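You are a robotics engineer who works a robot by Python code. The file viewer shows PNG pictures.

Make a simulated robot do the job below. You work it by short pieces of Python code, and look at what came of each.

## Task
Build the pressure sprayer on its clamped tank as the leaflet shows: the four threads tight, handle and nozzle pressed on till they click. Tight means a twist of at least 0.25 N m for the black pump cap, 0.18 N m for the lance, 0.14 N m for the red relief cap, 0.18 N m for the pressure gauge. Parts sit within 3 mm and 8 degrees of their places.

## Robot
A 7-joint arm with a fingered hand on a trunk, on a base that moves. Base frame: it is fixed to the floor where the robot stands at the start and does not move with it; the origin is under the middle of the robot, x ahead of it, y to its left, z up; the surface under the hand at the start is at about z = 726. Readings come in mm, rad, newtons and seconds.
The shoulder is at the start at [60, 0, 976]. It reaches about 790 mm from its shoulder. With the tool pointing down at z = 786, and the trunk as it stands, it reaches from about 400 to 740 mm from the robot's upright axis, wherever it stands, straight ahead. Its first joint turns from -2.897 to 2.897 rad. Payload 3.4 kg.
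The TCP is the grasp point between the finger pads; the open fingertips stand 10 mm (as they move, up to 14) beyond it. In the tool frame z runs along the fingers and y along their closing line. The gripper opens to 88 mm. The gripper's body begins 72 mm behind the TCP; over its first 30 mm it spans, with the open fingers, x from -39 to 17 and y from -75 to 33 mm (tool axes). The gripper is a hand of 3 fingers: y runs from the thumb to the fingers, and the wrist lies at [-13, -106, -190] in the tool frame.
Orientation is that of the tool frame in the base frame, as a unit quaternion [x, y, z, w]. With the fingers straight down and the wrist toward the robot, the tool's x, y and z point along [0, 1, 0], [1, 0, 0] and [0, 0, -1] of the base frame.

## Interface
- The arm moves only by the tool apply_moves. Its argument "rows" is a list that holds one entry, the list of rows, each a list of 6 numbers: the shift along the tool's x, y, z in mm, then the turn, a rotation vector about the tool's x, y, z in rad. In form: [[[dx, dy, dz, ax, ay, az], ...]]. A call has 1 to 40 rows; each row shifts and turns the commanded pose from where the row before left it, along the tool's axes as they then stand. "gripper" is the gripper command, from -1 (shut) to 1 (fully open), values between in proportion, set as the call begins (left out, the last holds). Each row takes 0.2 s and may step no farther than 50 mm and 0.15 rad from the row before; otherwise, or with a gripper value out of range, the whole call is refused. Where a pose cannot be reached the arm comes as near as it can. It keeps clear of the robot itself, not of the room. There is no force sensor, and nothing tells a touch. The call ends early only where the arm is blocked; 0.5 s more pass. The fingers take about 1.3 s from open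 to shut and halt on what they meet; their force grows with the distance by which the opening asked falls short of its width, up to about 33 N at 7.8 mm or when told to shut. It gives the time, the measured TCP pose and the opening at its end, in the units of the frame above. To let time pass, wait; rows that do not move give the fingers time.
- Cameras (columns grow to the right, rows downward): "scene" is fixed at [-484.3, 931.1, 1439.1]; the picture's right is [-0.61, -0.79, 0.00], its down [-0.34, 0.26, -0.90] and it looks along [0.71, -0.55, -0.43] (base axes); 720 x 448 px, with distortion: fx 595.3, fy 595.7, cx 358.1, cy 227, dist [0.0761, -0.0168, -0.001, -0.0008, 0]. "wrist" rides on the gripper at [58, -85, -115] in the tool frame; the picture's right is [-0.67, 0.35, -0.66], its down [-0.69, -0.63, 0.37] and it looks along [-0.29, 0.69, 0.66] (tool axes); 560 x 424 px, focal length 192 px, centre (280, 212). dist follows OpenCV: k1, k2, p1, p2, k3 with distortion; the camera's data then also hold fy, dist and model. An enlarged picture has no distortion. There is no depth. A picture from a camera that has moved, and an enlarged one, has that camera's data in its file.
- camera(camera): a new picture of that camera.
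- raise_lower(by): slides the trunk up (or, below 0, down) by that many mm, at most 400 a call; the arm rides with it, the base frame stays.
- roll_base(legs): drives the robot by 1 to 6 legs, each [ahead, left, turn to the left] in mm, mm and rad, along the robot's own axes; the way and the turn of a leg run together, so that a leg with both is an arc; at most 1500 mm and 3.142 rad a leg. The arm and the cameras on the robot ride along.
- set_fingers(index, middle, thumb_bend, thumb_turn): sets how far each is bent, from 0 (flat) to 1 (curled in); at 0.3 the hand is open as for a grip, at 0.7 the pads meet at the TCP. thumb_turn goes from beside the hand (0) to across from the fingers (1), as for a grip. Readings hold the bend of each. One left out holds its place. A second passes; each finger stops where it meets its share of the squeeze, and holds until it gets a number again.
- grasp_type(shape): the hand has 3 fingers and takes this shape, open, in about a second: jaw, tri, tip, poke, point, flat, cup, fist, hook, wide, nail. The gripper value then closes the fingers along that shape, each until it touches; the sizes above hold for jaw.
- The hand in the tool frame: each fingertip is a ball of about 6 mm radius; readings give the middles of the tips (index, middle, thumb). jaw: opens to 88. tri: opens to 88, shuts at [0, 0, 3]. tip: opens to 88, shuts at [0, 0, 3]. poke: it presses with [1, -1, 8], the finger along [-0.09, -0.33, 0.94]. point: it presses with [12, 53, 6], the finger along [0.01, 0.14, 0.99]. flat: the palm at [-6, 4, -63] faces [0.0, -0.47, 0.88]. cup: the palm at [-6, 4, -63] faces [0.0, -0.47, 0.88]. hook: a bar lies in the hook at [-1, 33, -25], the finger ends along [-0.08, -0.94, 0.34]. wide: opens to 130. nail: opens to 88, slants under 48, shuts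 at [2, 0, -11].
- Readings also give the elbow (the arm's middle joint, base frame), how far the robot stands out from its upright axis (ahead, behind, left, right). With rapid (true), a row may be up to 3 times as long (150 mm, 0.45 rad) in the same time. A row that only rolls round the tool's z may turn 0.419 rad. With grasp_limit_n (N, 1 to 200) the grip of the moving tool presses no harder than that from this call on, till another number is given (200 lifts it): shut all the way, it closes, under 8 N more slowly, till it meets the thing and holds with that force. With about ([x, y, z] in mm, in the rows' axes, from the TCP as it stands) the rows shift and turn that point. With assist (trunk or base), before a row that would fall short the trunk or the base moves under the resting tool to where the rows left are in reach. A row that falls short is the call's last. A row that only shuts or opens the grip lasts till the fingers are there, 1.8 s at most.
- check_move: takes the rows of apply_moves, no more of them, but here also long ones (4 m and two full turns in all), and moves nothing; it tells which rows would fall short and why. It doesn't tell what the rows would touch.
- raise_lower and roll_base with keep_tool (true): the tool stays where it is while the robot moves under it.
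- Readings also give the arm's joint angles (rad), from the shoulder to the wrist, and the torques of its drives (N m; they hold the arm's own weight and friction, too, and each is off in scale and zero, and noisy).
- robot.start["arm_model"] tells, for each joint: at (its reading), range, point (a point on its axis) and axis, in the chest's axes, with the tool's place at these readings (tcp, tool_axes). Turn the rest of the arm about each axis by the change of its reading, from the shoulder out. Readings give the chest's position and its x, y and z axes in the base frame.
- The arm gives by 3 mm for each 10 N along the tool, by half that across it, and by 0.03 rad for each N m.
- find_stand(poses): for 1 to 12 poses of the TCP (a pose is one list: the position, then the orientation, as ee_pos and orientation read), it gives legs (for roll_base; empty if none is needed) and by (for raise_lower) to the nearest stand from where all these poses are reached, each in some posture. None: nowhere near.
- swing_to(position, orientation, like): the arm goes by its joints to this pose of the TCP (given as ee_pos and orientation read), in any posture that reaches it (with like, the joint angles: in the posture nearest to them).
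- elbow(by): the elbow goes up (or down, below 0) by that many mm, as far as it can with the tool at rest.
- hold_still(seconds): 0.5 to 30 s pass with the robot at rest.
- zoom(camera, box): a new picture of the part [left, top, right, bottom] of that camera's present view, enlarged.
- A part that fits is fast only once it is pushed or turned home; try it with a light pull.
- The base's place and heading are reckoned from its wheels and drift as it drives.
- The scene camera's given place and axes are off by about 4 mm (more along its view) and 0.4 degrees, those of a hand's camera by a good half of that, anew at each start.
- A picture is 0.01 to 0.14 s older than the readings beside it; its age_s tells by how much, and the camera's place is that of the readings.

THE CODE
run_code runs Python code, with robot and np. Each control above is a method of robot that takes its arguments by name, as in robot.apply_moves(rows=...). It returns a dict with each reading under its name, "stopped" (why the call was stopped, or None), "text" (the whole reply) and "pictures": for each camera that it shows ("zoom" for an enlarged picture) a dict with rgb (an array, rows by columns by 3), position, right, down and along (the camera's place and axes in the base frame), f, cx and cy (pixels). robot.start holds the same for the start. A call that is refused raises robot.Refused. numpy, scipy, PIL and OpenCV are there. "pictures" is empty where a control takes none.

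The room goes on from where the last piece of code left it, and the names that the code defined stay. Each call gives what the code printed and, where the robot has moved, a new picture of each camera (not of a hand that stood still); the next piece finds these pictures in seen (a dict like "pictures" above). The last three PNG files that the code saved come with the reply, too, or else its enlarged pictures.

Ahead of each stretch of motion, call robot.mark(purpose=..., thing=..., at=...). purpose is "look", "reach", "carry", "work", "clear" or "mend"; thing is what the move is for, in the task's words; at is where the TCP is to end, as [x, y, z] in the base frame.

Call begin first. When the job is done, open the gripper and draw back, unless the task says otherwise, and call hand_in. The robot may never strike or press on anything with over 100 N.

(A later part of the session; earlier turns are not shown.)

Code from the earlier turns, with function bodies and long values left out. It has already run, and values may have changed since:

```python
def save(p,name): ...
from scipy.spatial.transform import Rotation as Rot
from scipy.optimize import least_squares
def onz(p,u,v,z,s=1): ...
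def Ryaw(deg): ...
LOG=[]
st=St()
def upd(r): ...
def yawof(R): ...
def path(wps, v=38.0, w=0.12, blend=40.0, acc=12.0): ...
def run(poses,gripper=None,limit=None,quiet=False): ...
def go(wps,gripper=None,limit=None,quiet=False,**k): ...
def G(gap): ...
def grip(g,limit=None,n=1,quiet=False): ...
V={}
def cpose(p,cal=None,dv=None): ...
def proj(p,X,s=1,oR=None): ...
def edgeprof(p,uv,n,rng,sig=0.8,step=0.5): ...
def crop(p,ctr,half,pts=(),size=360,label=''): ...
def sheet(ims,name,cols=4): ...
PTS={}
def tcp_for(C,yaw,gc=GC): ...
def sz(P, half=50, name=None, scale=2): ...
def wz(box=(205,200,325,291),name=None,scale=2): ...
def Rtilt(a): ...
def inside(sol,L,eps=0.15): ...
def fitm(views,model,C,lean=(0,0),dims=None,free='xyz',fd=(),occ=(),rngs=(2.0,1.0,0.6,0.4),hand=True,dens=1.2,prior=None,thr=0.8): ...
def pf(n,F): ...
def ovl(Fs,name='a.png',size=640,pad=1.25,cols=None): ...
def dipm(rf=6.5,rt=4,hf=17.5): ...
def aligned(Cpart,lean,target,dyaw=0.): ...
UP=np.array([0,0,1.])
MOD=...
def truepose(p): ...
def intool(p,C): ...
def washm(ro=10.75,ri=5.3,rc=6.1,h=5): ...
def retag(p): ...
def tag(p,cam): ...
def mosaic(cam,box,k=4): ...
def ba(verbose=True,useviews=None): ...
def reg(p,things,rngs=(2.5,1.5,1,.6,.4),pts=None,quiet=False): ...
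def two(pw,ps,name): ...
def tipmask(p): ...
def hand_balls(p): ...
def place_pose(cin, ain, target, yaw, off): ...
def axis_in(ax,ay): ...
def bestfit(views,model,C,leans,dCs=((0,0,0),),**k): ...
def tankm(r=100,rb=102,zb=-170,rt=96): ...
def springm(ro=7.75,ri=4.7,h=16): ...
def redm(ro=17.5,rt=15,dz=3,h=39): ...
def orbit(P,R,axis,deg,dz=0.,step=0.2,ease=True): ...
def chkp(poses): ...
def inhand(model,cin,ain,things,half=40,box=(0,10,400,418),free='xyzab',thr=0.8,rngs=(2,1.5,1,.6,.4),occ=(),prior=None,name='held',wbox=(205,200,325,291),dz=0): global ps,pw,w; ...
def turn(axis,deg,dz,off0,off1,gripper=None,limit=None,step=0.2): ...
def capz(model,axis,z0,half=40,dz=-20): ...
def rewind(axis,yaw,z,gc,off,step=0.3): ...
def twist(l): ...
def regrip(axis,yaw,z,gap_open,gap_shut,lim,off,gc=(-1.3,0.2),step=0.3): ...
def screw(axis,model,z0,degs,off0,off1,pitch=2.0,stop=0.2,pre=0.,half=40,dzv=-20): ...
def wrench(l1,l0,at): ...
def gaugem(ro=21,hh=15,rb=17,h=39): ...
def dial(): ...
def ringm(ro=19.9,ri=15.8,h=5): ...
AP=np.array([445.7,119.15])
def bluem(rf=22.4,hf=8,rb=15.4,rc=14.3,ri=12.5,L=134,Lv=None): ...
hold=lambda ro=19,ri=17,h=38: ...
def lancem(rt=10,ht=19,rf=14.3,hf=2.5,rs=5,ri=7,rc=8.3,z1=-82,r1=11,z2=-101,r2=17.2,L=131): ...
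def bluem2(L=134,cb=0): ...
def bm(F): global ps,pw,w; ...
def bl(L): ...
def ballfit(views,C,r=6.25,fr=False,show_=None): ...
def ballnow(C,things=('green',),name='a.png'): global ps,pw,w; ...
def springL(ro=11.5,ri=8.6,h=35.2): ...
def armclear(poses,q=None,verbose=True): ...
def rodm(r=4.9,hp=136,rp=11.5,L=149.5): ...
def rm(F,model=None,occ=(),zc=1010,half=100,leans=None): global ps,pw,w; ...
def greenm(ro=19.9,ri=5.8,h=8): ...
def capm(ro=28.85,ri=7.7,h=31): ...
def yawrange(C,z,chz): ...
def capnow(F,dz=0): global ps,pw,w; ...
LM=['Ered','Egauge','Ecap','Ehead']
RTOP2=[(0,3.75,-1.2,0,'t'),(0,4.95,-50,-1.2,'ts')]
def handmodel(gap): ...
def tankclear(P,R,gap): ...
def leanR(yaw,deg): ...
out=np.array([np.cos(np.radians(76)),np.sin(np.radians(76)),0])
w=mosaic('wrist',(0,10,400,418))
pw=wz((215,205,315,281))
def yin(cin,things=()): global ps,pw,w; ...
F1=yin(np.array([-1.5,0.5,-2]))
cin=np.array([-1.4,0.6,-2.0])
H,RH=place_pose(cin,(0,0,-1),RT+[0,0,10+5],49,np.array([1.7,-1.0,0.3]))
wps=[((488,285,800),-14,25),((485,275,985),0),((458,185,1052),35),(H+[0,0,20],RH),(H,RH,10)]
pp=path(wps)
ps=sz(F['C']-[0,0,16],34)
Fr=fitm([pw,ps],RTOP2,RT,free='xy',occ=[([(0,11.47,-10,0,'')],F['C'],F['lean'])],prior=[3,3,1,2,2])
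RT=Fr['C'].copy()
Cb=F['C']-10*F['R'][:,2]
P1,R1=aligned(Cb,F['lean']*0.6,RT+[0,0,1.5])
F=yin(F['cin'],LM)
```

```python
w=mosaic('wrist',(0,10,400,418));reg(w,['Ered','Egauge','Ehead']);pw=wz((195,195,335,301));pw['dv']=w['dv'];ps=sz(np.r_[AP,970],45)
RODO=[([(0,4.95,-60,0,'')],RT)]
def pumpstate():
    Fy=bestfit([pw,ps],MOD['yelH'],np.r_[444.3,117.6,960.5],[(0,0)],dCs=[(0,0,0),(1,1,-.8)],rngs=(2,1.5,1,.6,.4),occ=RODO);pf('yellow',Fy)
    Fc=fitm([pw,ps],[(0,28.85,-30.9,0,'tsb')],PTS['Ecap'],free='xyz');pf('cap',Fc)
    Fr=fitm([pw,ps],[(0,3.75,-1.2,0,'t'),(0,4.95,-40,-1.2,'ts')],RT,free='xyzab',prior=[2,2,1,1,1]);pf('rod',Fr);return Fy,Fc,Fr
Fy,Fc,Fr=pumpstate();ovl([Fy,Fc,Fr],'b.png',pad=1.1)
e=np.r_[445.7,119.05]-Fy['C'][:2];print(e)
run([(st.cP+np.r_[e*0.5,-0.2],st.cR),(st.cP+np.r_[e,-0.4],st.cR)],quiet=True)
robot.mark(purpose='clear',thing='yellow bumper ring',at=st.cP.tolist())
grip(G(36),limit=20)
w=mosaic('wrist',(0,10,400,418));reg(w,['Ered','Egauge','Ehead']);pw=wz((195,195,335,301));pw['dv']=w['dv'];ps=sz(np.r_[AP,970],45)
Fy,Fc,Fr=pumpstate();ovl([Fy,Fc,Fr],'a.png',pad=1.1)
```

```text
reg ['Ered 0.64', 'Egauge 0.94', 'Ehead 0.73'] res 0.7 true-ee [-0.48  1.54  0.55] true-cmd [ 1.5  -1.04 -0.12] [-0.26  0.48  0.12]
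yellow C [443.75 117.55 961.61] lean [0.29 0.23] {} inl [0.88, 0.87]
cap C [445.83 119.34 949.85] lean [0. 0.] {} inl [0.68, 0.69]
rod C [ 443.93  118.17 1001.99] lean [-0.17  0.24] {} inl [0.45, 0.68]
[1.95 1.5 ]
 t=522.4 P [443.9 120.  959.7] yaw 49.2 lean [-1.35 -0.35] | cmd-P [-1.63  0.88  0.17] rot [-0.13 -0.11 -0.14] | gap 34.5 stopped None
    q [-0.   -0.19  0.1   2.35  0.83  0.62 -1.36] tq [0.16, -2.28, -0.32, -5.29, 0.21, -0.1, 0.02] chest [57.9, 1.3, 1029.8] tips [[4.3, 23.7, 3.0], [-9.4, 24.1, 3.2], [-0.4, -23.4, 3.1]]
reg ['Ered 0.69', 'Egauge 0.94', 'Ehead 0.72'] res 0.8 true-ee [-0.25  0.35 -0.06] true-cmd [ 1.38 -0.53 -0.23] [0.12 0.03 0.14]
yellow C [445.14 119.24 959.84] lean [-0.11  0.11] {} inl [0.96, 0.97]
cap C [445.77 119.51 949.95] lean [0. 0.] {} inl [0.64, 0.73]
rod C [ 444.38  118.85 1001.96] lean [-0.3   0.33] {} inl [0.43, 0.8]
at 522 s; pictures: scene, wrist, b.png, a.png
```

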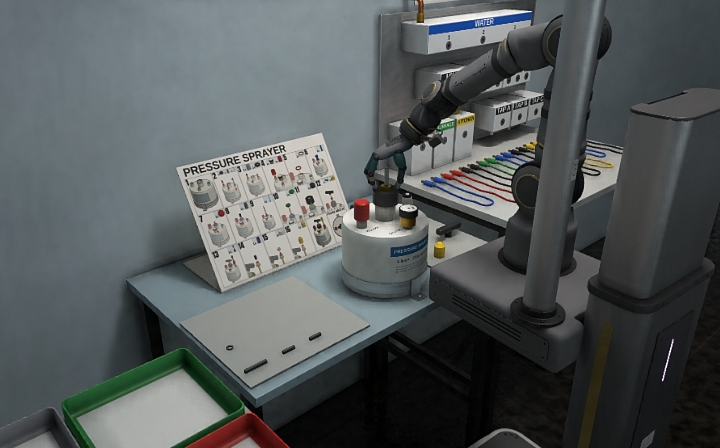

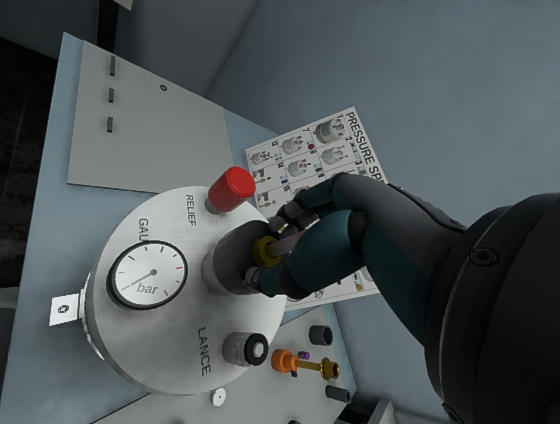

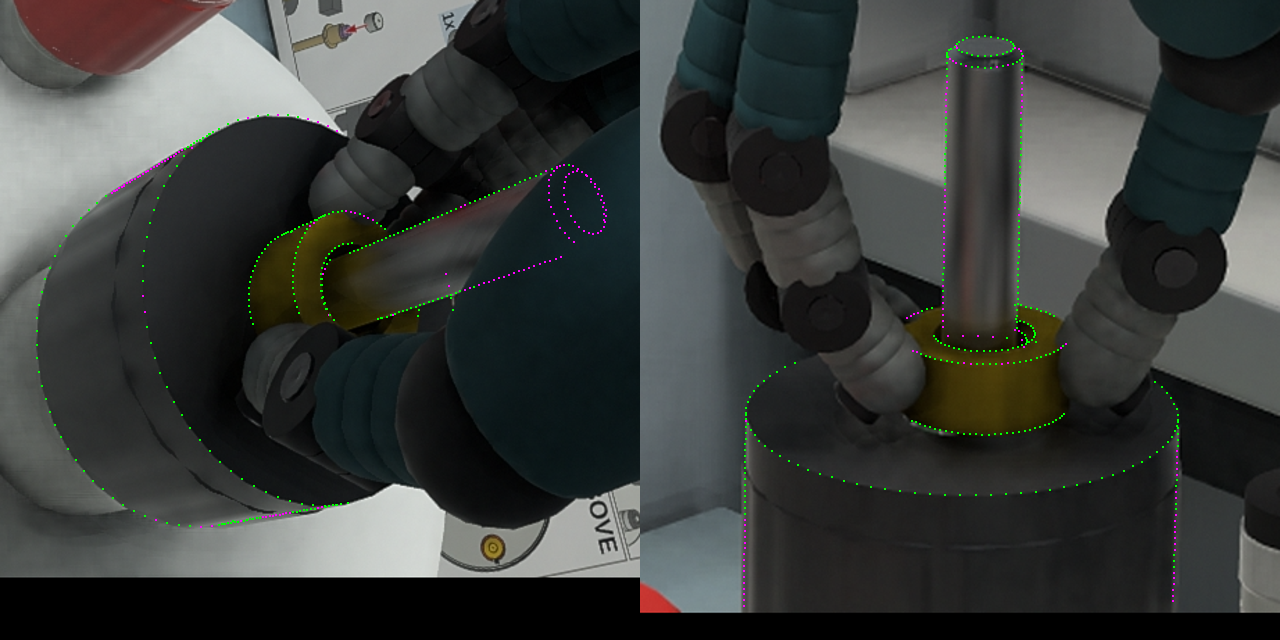

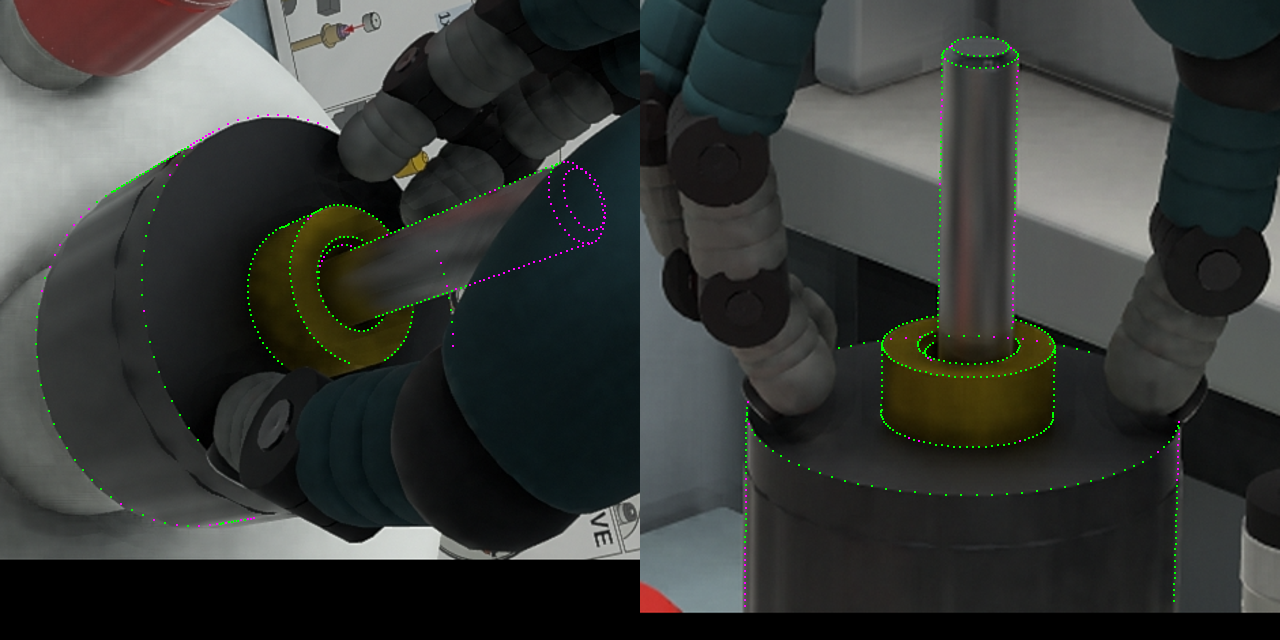

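```python
PTS['Eyel']=Fy['C'].copy();MOD['Eyel']=MOD['yelH'];RT=np.array([444.6,118.8,1001.95])
sh=sz(np.array([490,-150,750.]),45,'a.png')
HC=np.array([490,-150,760.]);ims=[]
for v,p_ in V.items():
    if p_['cam']!='wrist': continue
    o,Rc=cpose(p_);c=(HC-o)@Rc
    if c[2]<20: continue
    uv=proj(p_,HC);Hh,Ww=p_['rgb'].shape[:2]
    if 30<uv[0]<Ww-30 and 30<uv[1]<Hh-30: print(v,uv,c[2]);ims.append(crop(p_,uv,p_['f']*70/c[2],(),450,v))
sheet(ims,'b.png',4)
```

```text
w1 [ 540.97 1213.9 ] 322.63194375093536
w0b [363.91 172.55] 364.61696210927454
w13 [ 161.23 1615.96] 133.22499527667117
at 522 s; pictures: a.png, b.png
```

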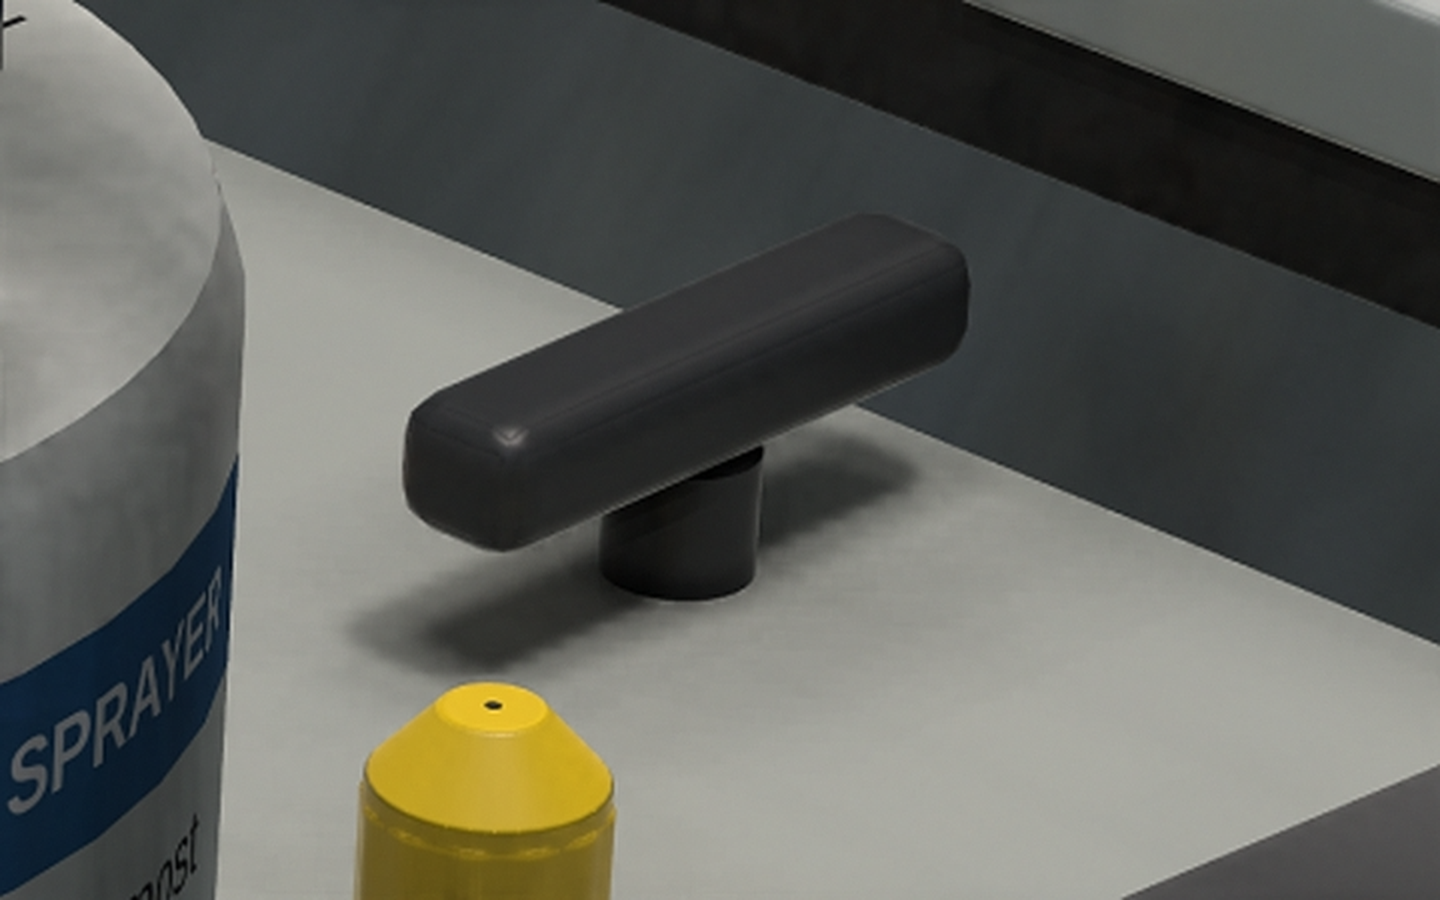

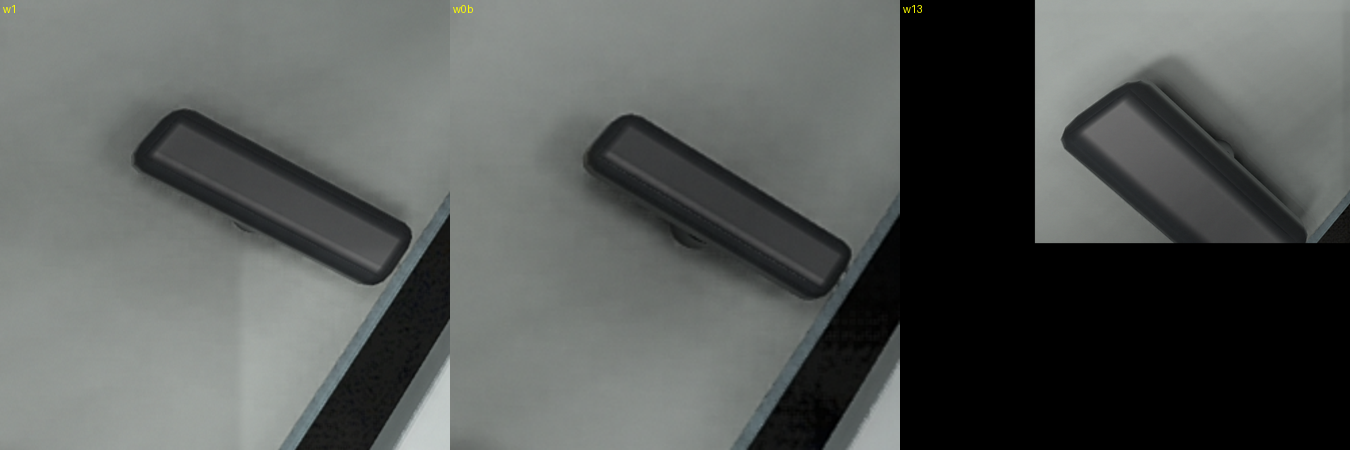

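```python
from scipy.spatial import ConvexHull
_n=np.random.RandomState(0).randn(6000,3);_n/=np.linalg.norm(_n,axis=1)[:,None]
_n=np.r_[_n,np.concatenate([np.roll(np.c_[np.cos(t_),np.sin(t_),1e-4*sg*np.ones(len(t_))],k,1) for k in range(3) for sg in(1,-1) for t_ in [np.linspace(0.01,6.29,120)]])]
def hR(x): return Rtilt(x[3:5])@Rot.from_euler('z',x[5]).as_matrix()
HD=dict(L=84.,W=20.,H=16.,rr=4.,zt=38.,rs=10.,hs=16.)
def hpts(S,N,K,d):
    h=np.array([d['L'],d['W'],d['H']])/2;X=S*(h-d['rr'])+d['rr']*N+[0,0,d['zt']-h[2]]
    Y=np.c_[N[:,:2]*d['rs'],S[:,2]*d['hs']];return np.where(K[:,None]==0,X,Y)
def hinside(X,d,m=0.3):
    h=np.array([d['L'],d['W'],d['H']])/2;q=np.maximum(np.abs(X-[0,0,d['zt']-h[2]])-(h-d['rr']),0)
    return (np.linalg.norm(q,axis=-1)<d['rr']-m)|((np.hypot(X[...,0],X[...,1])<d['rs']-m)&(X[...,2]>m)&(X[...,2]<d['hs']))
def hfit(views,C,az,lean=(0,0),dims=None,free='xyzabc',fd=(),rngs=(3,2,1,.6,.4),occ=(),thr=0.8):
    d=dict(dims or HD);x=np.r_[C,np.radians(lean),np.radians(az),[d[k] for k in fd]].astype(float);fi=[i for i,c in enumerate('xyzabc') if c in free]+list(range(6,len(x)))
    def dd(x): e=dict(d);e.update(zip(fd,x[6:]));return e
    oRs=[cpose(p) for p in views]
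    for rg in rngs:
        e=dd(x);Rm=hR(x);data=[]
        for p,oR in zip(views,oRs):
            lo=(oR[0]-x[:3])@Rm;S=np.sign(_n);X=hpts(S,_n,np.zeros(len(S)),e);uv=proj(p,x[:3]+X@Rm.T,oR=oR);hv=ConvexHull(uv).vertices
            ln=np.linalg.norm(X[np.roll(hv,-1)]-X[hv],axis=1);cum=np.r_[0,np.cumsum(ln)];s=np.arange(0,cum[-1],1.0);i=np.searchsorted(cum,s,side='right')-1;t=((s-cum[i])/ln[i])[:,None];a,b=hv[i],np.roll(hv,-1)[i]
            S1=S[a]*(1-t)+S[b]*t;N1=_n[a]*(1-t)+_n[b]*t;N1/=np.linalg.norm(N1,axis=1)[:,None];T1=X[b]-X[a]
            ph=np.arctan2(lo[1],lo[0]);al=np.arccos(e['rs']/np.hypot(lo[0],lo[1]));zz=np.linspace(0.05,0.97,16);th=ph+np.linspace(-al,al,28)
            an=np.r_[np.full(16,ph-al),np.full(16,ph+al),th];S2=np.c_[np.zeros((60,2)),np.r_[zz,zz,np.zeros(28)]];N2=np.c_[np.cos(an),np.sin(an),0*an];T2=np.r_[np.tile(UP,(32,1)),np.c_[-np.sin(th),np.cos(th),0*th]]
            S_,N_,T_,K=np.r_[S1,S2],np.r_[N1,N2],np.r_[T1,T2],np.r_[np.zeros(len(S1)),np.ones(60)];T_=T_/np.linalg.norm(T_,axis=1)[:,None]
            L=hpts(S_,N_,K,e);D=lo-L;D/=np.linalg.norm(D,axis=1)[:,None];ts=np.arange(-60,90,0.7);vis=~hinside(L[:,None]+D[:,None]*ts[None,:,None],e).any(1)
            Wp=x[:3]+L@Rm.T;Dw=D@Rm.T;t2=np.arange(0,120,1.0)
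            for s2,c2 in occ: vis&=~inside(s2,Wp[:,None]+Dw[:,None]*t2[None,:,None]-c2,-0.4).any(1)
            if 'tips' in p:
                B=hand_balls(p);rel=B[None,:,:3]-Wp[:,None];tt=(rel*Dw[:,None]).sum(-1);dist=np.linalg.norm(rel-tt[...,None]*Dw[:,None],axis=-1);vis&=~((tt>-1)&(dist<B[None,:,3])).any(1)
            uv=proj(p,Wp,oR=oR);t=proj(p,Wp+0.05*T_@Rm.T,oR=oR)-uv;t/=np.linalg.norm(t,axis=1)[:,None];n=np.stack([t[:,1],-t[:,0]],-1)
            Hh,Ww=p['rgb'].shape[:2];vis&=(uv[:,0]>3)&(uv[:,0]<Ww-4)&(uv[:,1]>3)&(uv[:,1]<Hh-4)
            ppm=p['f']/((x[:3]-oR[0])@oR[1][:,2]);rp=max(1.5,rg*ppm);tt,Dp=edgeprof(p,uv,n,np.ceil(rp),0.8 if ppm<5 else 1.2,0.25);Dw_=(np.minimum(Dp,6)+0.3*Dp)*np.exp(-0.35*(tt/rp)**2)[None]
            pk=np.zeros_like(Dp,bool);pk[:,1:-1]=(Dp[:,1:-1]>=Dp[:,2:])&(Dp[:,1:-1]>Dp[:,:-2]);i=(Dw_*pk).argmax(1);g=Dp[np.arange(len(i)),i];ok=vis&pk[np.arange(len(i)),i]&(g>thr)
            data.append((p,oR,S_,N_,K,ok,uv+tt[i][:,None]*n,n,ppm,vis,np.minimum(1,g/3)))
        def f(y):
            xx=x.copy();xx[fi]=y;e=dd(xx);Rm=hR(xx)
            return np.concatenate([(((proj(p,xx[:3]+hpts(S_,N_,K,e)@Rm.T,oR=oR)-E)*n).sum(1)/ppm*w_)[ok] for p,oR,S_,N_,K,ok,E,n,ppm,vis,w_ in data])
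        x[fi]=least_squares(f,x[fi],loss='cauchy',f_scale=max(0.1,rg/4),x_scale=np.r_[1,1,1,.02,.02,.02,np.ones(len(fd))][fi]).x
    e=dd(x);Rm=hR(x);o_=dict(C=x[:3].copy(),lean=np.degrees(x[3:5]),az=np.degrees(x[5]),R=Rm,dims={k:round(float(v),2) for k,v in e.items()},ov=[],inl=[])
    for p,oR,S_,N_,K,ok,E,n,ppm,vis,w_ in data:
        uv=proj(p,x[:3]+hpts(S_,N_,K,e)@Rm.T,oR=oR);good=ok&(abs(((uv-E)*n).sum(1))/ppm<0.25);o_['ov'].append((p,uv[vis&~good],uv[good]));o_['inl'].append(round(float(good.sum()/max(1,vis.sum())),2))
    return o_
def ph_(F): print('handle C',F['C'],'lean',F['lean'],'az %.1f'%F['az'],F['dims'],F['inl'])
C0=onz(sh,679,565,727,2);print(C0)
FH=hfit([sh,V['w1'],V['w0b'],V['w13']],C0,93.7,free='xyc',fd=('L','W','H','zt','rs'),rngs=(6,5,4,3,2));ph_(FH)
FH=hfit([sh,V['w1'],V['w0b'],V['w13']],FH['C'],FH['az'],dims=FH['dims'],free='xyzc',fd=('L','W','H','zt','rs','rr'));ph_(FH);ovl([FH],'a.png',size=450,pad=1.1)
```

```text
[ 503.93 -158.92  727.  ]
handle C [ 503.2 -157.7  727. ] lean [0. 0.] az 93.4 {'L': 86.23, 'W': 18.68, 'H': 15.84, 'rr': 4.0, 'zt': 33.55, 'rs': 9.11, 'hs': 16.0} [0.77, 0.66, 0.53, 0.35]
handle C [ 503.05 -157.76  727.47] lean [0. 0.] az 93.5 {'L': 86.78, 'W': 19.31, 'H': 16.6, 'rr': 5.36, 'zt': 33.54, 'rs': 9.32, 'hs': 16.0} [0.8, 0.64, 0.68, 0.73]
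at 522 s; pictures: a.png
```

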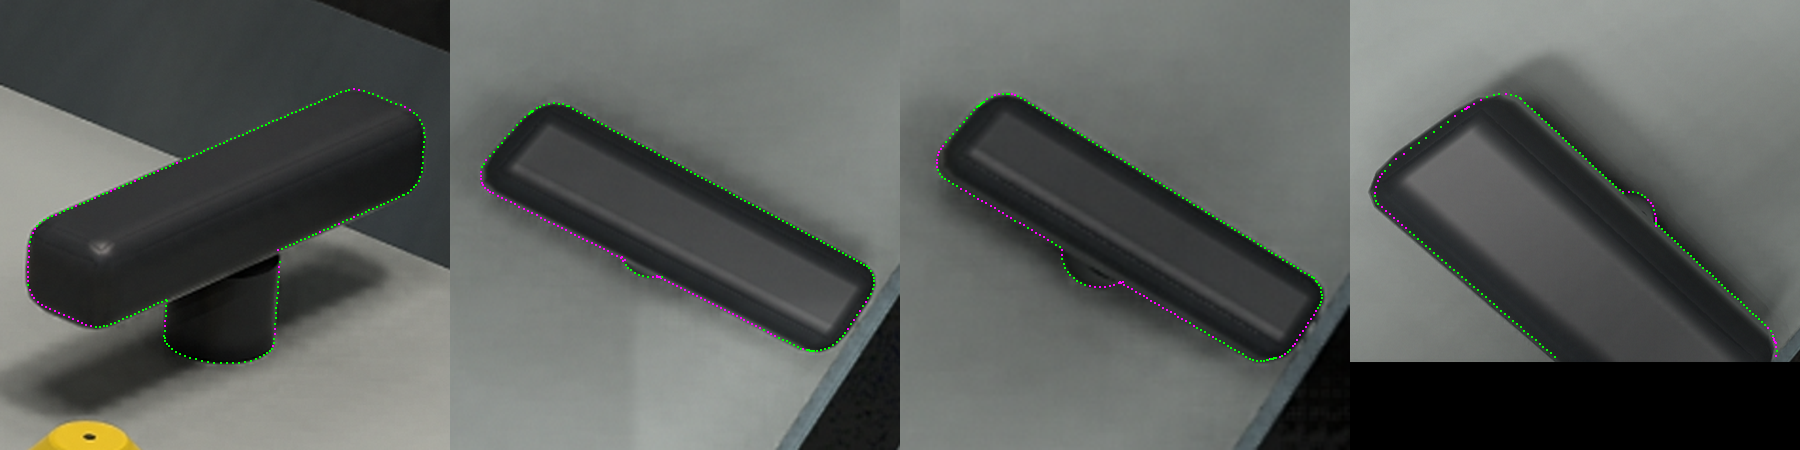

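```python
HD=dict(FH['dims']);HS=FH['C'].copy();yw=3.5
T=tcp_for(HS+[0,0,25.2],yw,np.array([-1.0,0.45,3.0]))-[1.2,0,0]
wps=[(st.cP+[0,0,72],45,20),((490,-80,1005),15),(T+[0,0,110],yw),(T+[0,0,20],yw,22)]
pp=path(wps,blend=[12,40,40]);armclear(pp[4:]+[(T,Ryaw(yw))]);chkp(pp+[(T,Ryaw(yw))]);print([p_.round() for p_,r_ in pp[:8]])
robot.mark(purpose='reach',thing='handle',at=T.tolist())
run(pp,gripper=G(36));print(st.r['elbow'])
w=mosaic('wrist',(0,10,400,418));save(w,'b.png');print([(n,proj(w,PTS[n]).round()) for n in ('nozzle','white','purple','matRbl','leafbr')])
```

```text
{'red': (156, 0, 18), 'gauge': (155, 0, 19), 'pump': (129, 0, 19), 'lanceport': (122, 16, 17), 'tank': (103, 16, 17), 'lance': (128, 16, 18), 'rod': (83, 0, 19)} q [ 0.3   0.65 -0.28  2.13  1.97  0.52 -2.41]
every row is in reach

[array([442., 121., 967.]), array([442., 121., 985.]), array([ 442.,  121., 1005.]), array([ 442.,  121., 1024.]), array([ 445.,  108., 1030.]), array([ 453.,   77., 1026.]), array([ 461.,   41., 1021.]), array([ 470.,    6., 1016.])]
 t=526.9 P [ 503.2 -156.6  776.3] yaw 4.0 lean [ 0.1 -0.4] | cmd-P [-1.86 -0.19 -0.63] rot [-0.4  -0.09 -0.47] | gap 34.5 stopped None
    q [ 0.56  0.57 -0.01  2.14  1.83  0.38 -2.37] tq [-0.27, -5.71, -0.21, -3.01, 0.13, 0.51, 0.0] chest [59.1, -0.4, 1031.6] tips [[4.3, 23.7, 3.0], [-9.4, 24.1, 3.2], [-0.4, -23.4, 3.1]]
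[261.7, -90.1, 1228.9]
[('nozzle', array([186., 792.])), ('white', array([546., 582.])), ('purple', array([1065.,  395.])), ('matRbl', array([1041.,  246.])), ('leafbr', array([774., 235.]))]
at 527 s; pictures: scene, wrist, b.png
```

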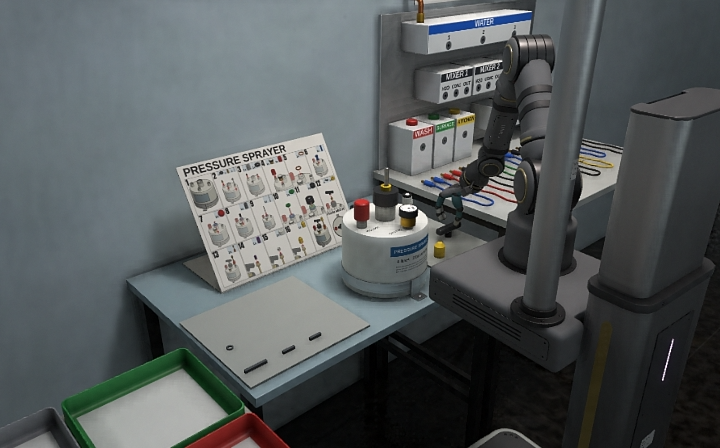

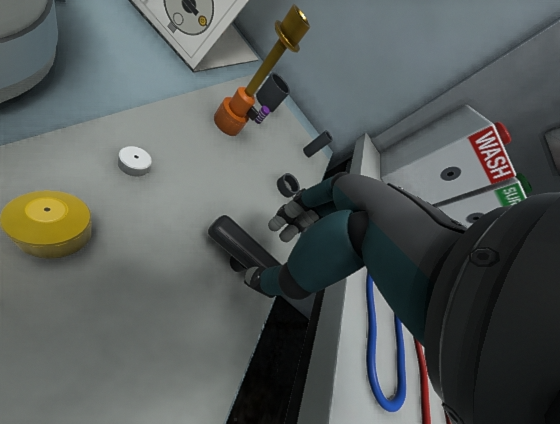

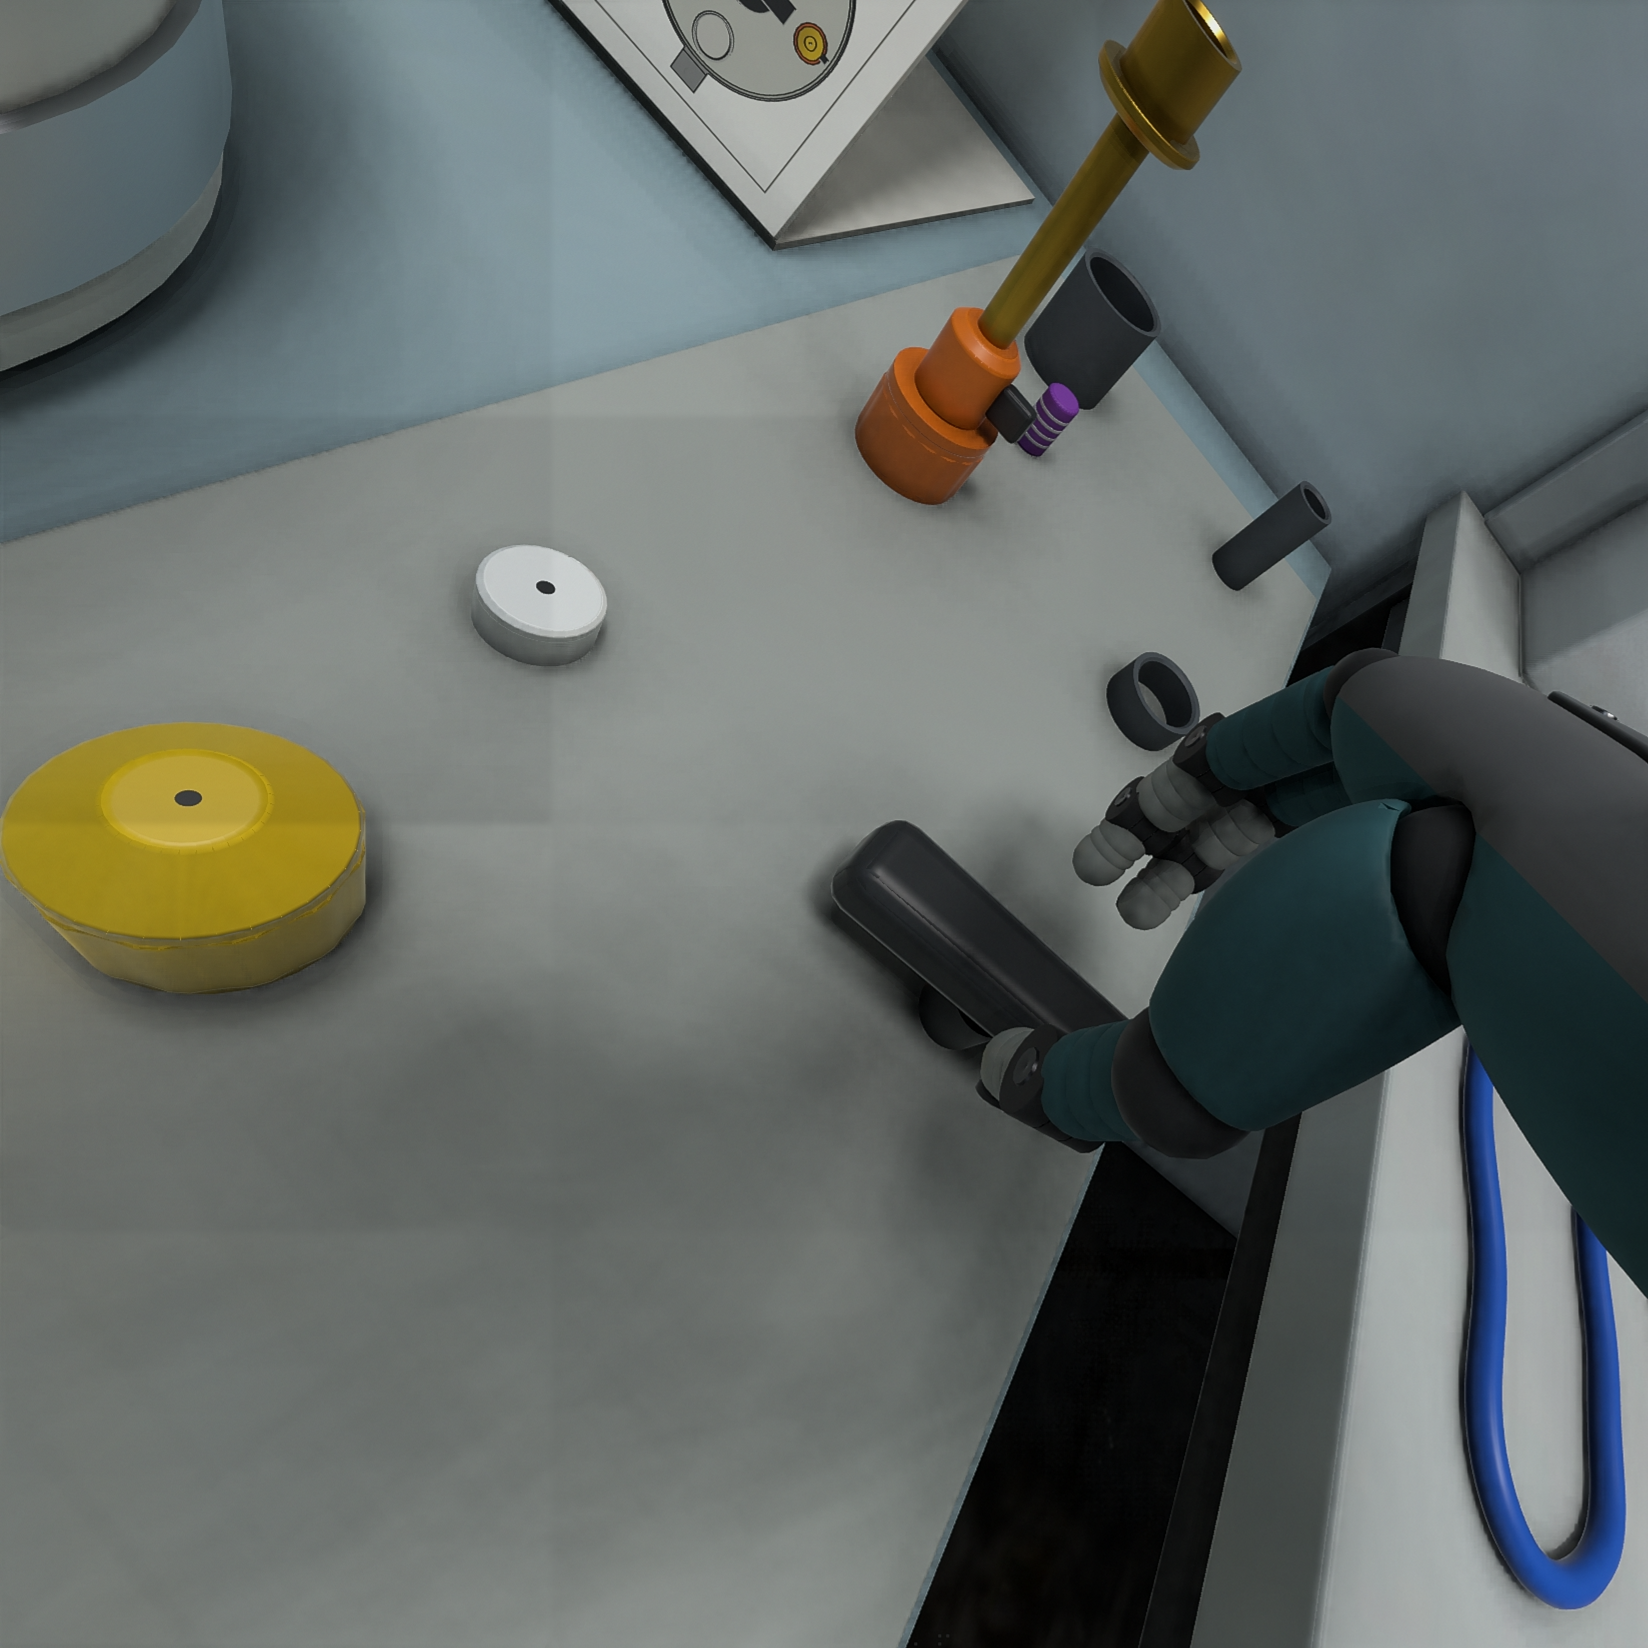

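```python
reg(w,['lance'],pts={'nozzle':(188,798),'white':(545,587),'purple':(1064,399),'leafb':(1033,200)});V['w14']=w
pw=wz((190,195,330,301));pw['dv']=w['dv'];ps=sz(HS+[0,0,20],48)
FH=hfit([pw,ps],HS,93.5,free='xyzc');ph_(FH);ci=intool(pw,FH['C']);print(ci);ovl([FH],'b.png',pad=1.2)
daz=(FH['az']-90)-yawof(truepose(pw)[1]);print('yaw error',daz)
R1=Rot.from_euler('z',daz,degrees=True).as_matrix()@st.cR
P1=st.cP+st.cR@ci-R1@np.array([-1.0,0.4,28.0])
go([(P1,R1,9)],quiet=True)
grip(G(14.0),limit=14)
def hin(cin,az,things,lean=(0,0),occ=(),half=50,pts=None,wbox=(180,185,330,299)):
    global w,pw,ps
    w=mosaic('wrist',(0,10,400,418));reg(w,things,pts=pts);P,R=truepose(w);C=P+R@np.asarray(cin,float);pw=wz(wbox);pw['dv']=w['dv'];ps=sz(C+[0,0,10],half)
    Fs=[hfit([pw,ps],C+[0,0,dz],az,lean=np.array(lean)+dl,occ=occ) for dl in ((0,0),(0,2.5),(0,-2.5)) for dz in (0,2)];F=max(Fs,key=lambda F:sum(F['inl']))
    F['cin']=intool(pw,F['C']);F['ain']=R.T@F['R'][:,2];ph_(F);print('   in tool',F['cin'],np.degrees(F['ain'][:2]),'t',st.r['time']);return F
F=hin((-1,0.4,28),FH['az'],['lance']);ovl([F],'a.png',pad=1.2)
```

```text
reg ['lance 0.51'] res 3.0 true-ee [-0.01  0.26  0.17] true-cmd [1.84 0.45 0.8 ] [-0.15  0.04  0.56]
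handle C [ 503.89 -158.3   726.79] lean [0. 0.] az 93.1 {'L': 86.78, 'W': 19.31, 'H': 16.6, 'rr': 5.36, 'zt': 33.54, 'rs': 9.32, 'hs': 16.0} [0.58, 0.73]
[-1.88  0.61 49.68]
yaw error -0.9902527814187252
 t=530.8 P [ 503.9 -158.8  754. ] yaw 2.4 lean [ 0.24 -0.08] | cmd-P [-2.28  1.15 -0.01] rot [-0.08 -0.24  0.08] | gap 16.8 stopped None
    q [ 0.52  0.64 -0.04  2.12  1.99  0.4  -2.51] tq [-0.16, -6.46, -0.33, -2.33, 0.06, 0.38, -0.02] chest [59.2, -0.4, 1031.6] tips [[5.0, 11.7, 3.2], [-9.8, 12.1, 2.6], [0.6, -15.0, 1.8]]
reg [] res -1.0 true-ee [-0.68  1.04 -0.15] true-cmd [ 1.59 -0.11 -0.14] [0.19 0.33 0.1 ]
handle C [ 502.15 -156.88  728.44] lean [-1.33  0.54] az 90.9 {'L': 86.78, 'W': 19.31, 'H': 16.6, 'rr': 5.36, 'zt': 33.54, 'rs': 9.32, 'hs': 16.0} [0.65, 0.84]
   in tool [ 0.84 -0.88 25.42] [ 0.8  -1.63] t 530.8
at 531 s; pictures: scene, wrist, b.png, a.png
```

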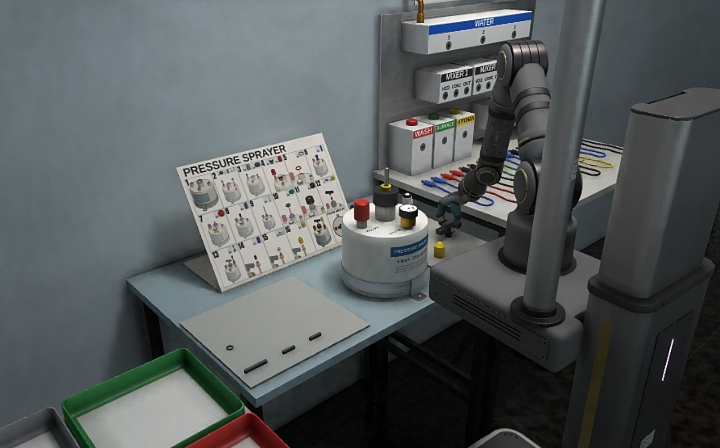

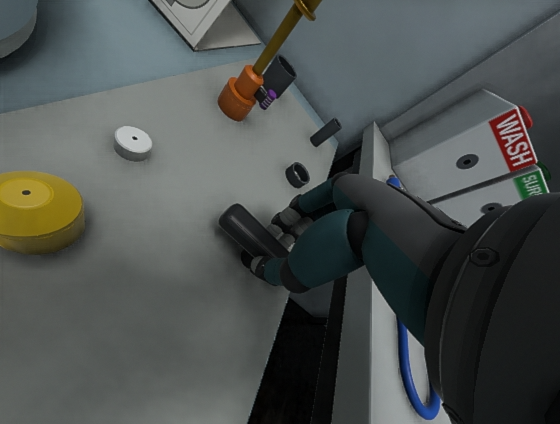

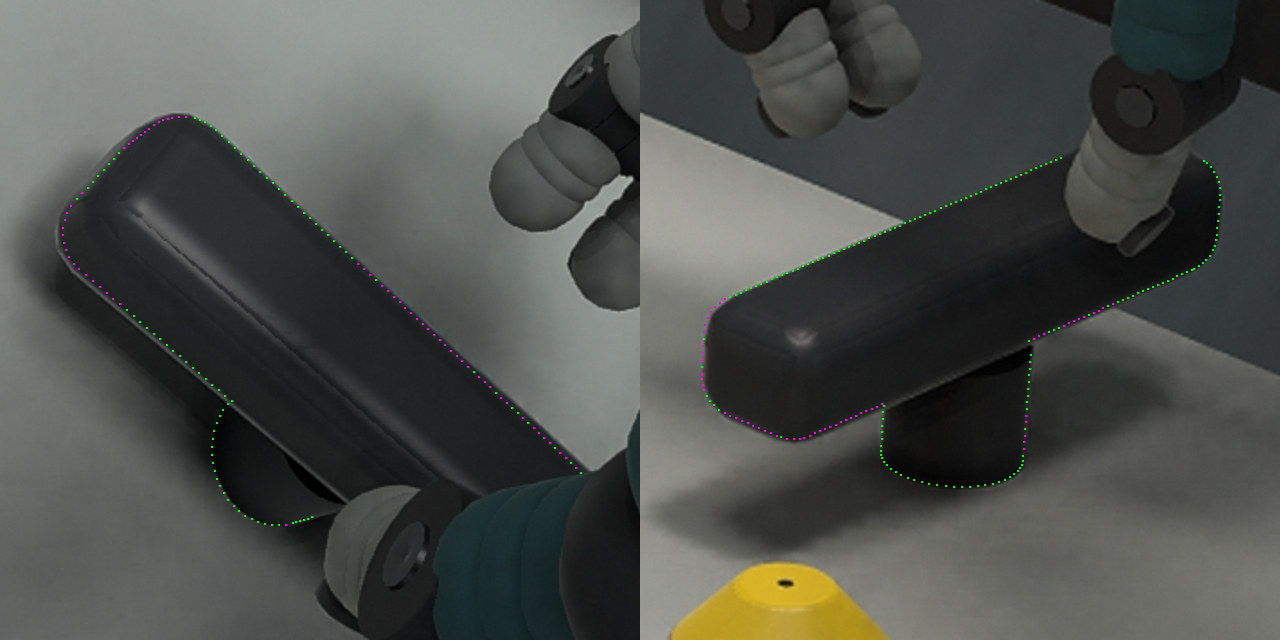

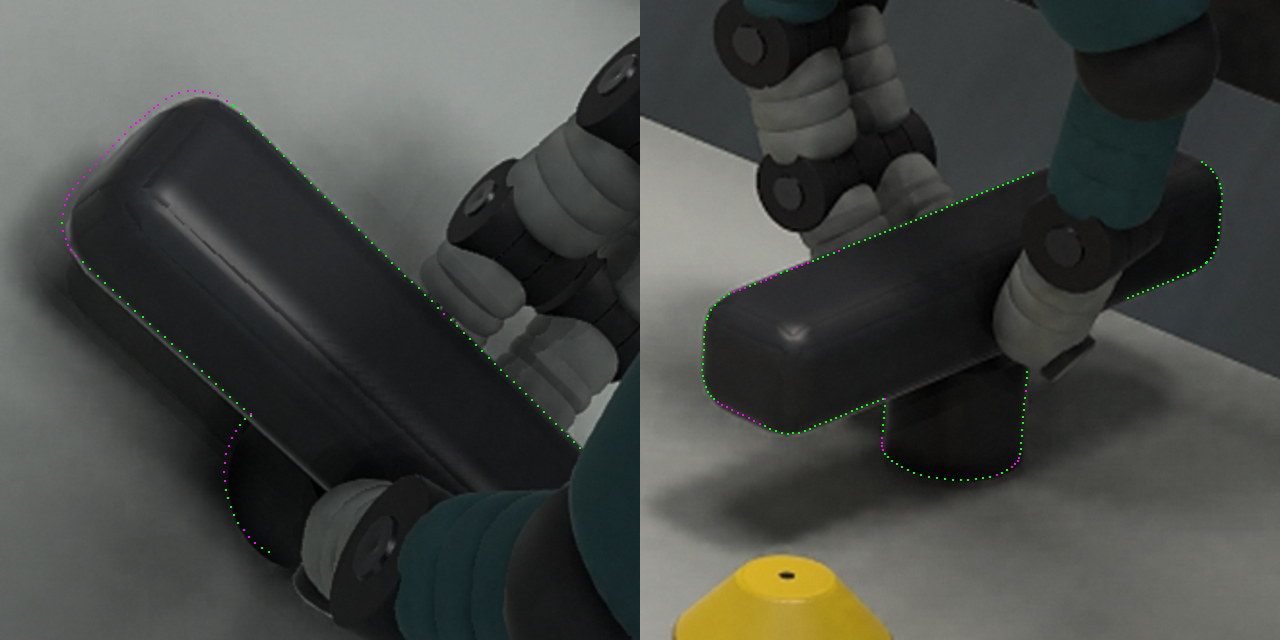

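```python
cin=np.array([0.3,-0.6,25.8])
H,RH=place_pose(cin,(0,0,-1),RT+[0,0,5],5.0,np.array([1.6,-0.3,0.2]));print(H)
wps=[(st.cP+[0,0,70],3,22),((495,-100,990),4),((462,50,1062),5),(H+[0,0,20],RH),(H,RH,10)]
pp=path(wps);armclear(pp);chkp(pp)
robot.mark(purpose='carry',thing='handle',at=(H-[0,0,18]).tolist())
run(pp)
LM=['Ered','Egauge','Ecap','Ehead','Eyel']
F=hin(cin,93.5,LM,wbox=(170,190,320,304))
RT3=[(0,3.75,-1.2,0,'t'),(0,4.95,-40,-1.2,'ts')]
Fr=fitm([pw,ps],RT3,RT,free='xy',occ=[([(0,9.4,0,17,''),(0,14,17,33,'')],F['C'])],prior=[2,2,1,2,2]);pf('rod',Fr);ovl([F,Fr],'a.png',pad=1.1,size=750)
```

```text
[ 443.62  118.85 1032.55]
{'red': (152, 18, 19), 'gauge': (155, 18, 19), 'pump': (132, 18, 19), 'lanceport': (121, 0, 17), 'tank': (103, 0, 17), 'lance': (128, 0, 18), 'rod': (83, 18, 19)} q [ 0.1  -0.43  0.41  2.27  0.03  0.64  0.23]
every row is in reach

 t=535.9 P [ 443.8  118.2 1032. ] yaw 5.0 lean [ 0.41 -0.06] | cmd-P [-0.18  0.65  0.55] rot [-0.06 -0.41 -0.03] | gap 16.4 stopped None
    q [ 0.33 -0.47  0.58  2.26  0.23  0.66  0.06] tq [0.51, -0.33, -1.56, -5.94, -0.04, -0.77, 0.01] chest [58.3, 0.4, 1028.7] tips [[5.0, 11.7, 3.2], [-9.8, 12.1, 2.6], [0.6, -15.0, 1.8]]
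reg ['Ered 0.54', 'Egauge 0.92', 'Ecap 0.58', 'Ehead 0.70', 'Eyel 0.78'] res 1.5 true-ee [ 0.79  1.22 -0.48] true-cmd [ 0.97  0.56 -1.03] [0.02 0.37 0.3 ]
handle C [ 442.75  118.73 1006.21] lean [0.15 1.09] az 93.9 {'L': 86.78, 'W': 19.31, 'H': 16.6, 'rr': 5.36, 'zt': 33.54, 'rs': 9.32, 'hs': 16.0} [0.72, 0.88]
   in tool [-0.54 -1.74 25.32] [ 1.12 -0.12] t 535.9
rod C [ 444.14  118.94 1001.95] lean [0. 0.] {} inl [0.96, 0.78]
at 536 s; pictures: scene, wrist, a.png
```

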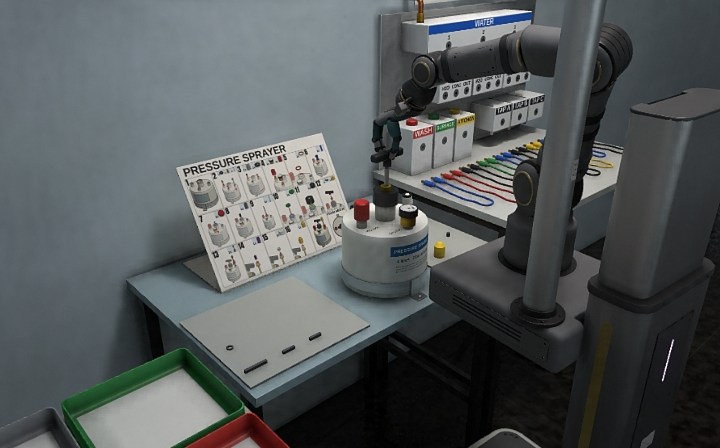

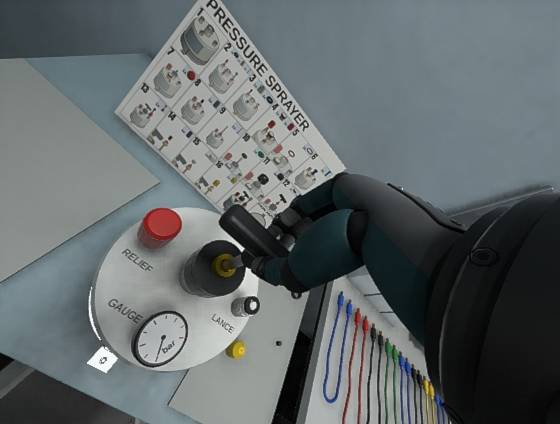

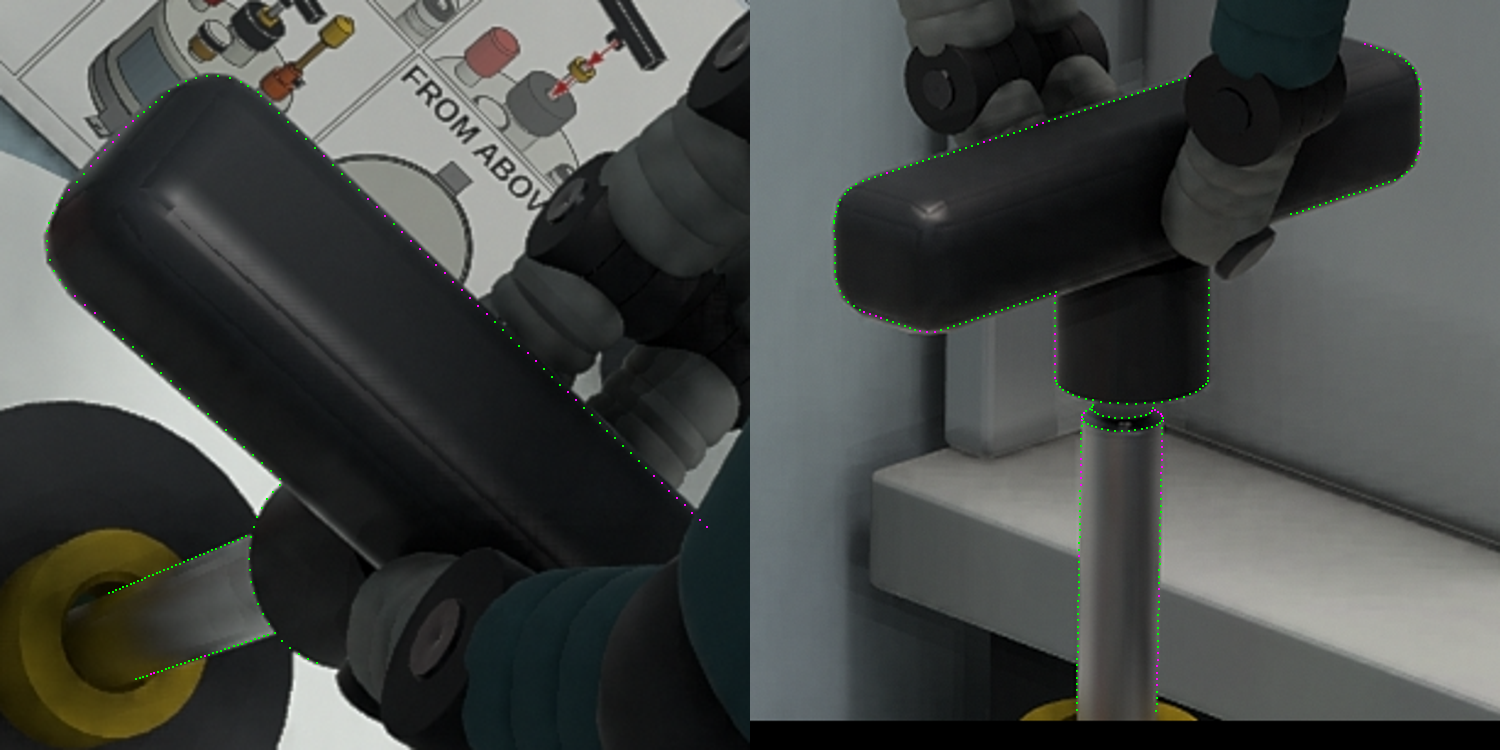

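```python
l0=LOG[-1]
P1,R1=aligned(F['C'],F['lean']*0.8,np.r_[444.35,118.85,1003.3])
go([(P1,R1,2.5),(P1-[0,0,8.5],R1,2.5)],blend=0.3)
print(wrench(LOG[-1],l0,st.P)[0])
F=hin(F['cin'],F['az'],LM,wbox=(170,190,320,304));ovl([F],'a.png',pad=1.3,size=700)
```

```text
t=537.4 P [ 447.4  119.  1022. ] yaw 5.1 lean [ 0.37 -0.96] | cmd-P [-2.23 -0.43 -0.86] rot [-0.09 -0.48 -0.11] | gap 16.4 stopped None
    q [ 0.33 -0.45  0.57  2.28  0.24  0.61  0.04] tq [0.12, -0.41, -1.23, -5.39, -0.01, -0.77, 0.05] chest [58.2, 0.4, 1028.7] tips [[5.0, 11.7, 3.2], [-9.8, 12.1, 2.6], [0.6, -15.0, 1.8]]
[-2.22  0.65 -1.63 -0.05 -0.59 -0.15]
reg ['Ered 0.56', 'Egauge 0.92', 'Ecap 0.66', 'Ehead 0.67', 'Eyel 0.27'] res 1.5 true-ee [ 0.2  -0.83 -0.74] true-cmd [ 2.43 -0.41  0.12] [0.12 0.34 0.31]
handle C [445.98 117.9  995.77] lean [0.09 0.01] az 94.0 {'L': 86.78, 'W': 19.31, 'H': 16.6, 'rr': 5.36, 'zt': 33.54, 'rs': 9.32, 'hs': 16.0} [0.65, 0.88]
   in tool [-0.56 -1.72 25.52] [ 1.01 -0.05] t 537.4
at 538 s; pictures: scene, wrist, a.png
```

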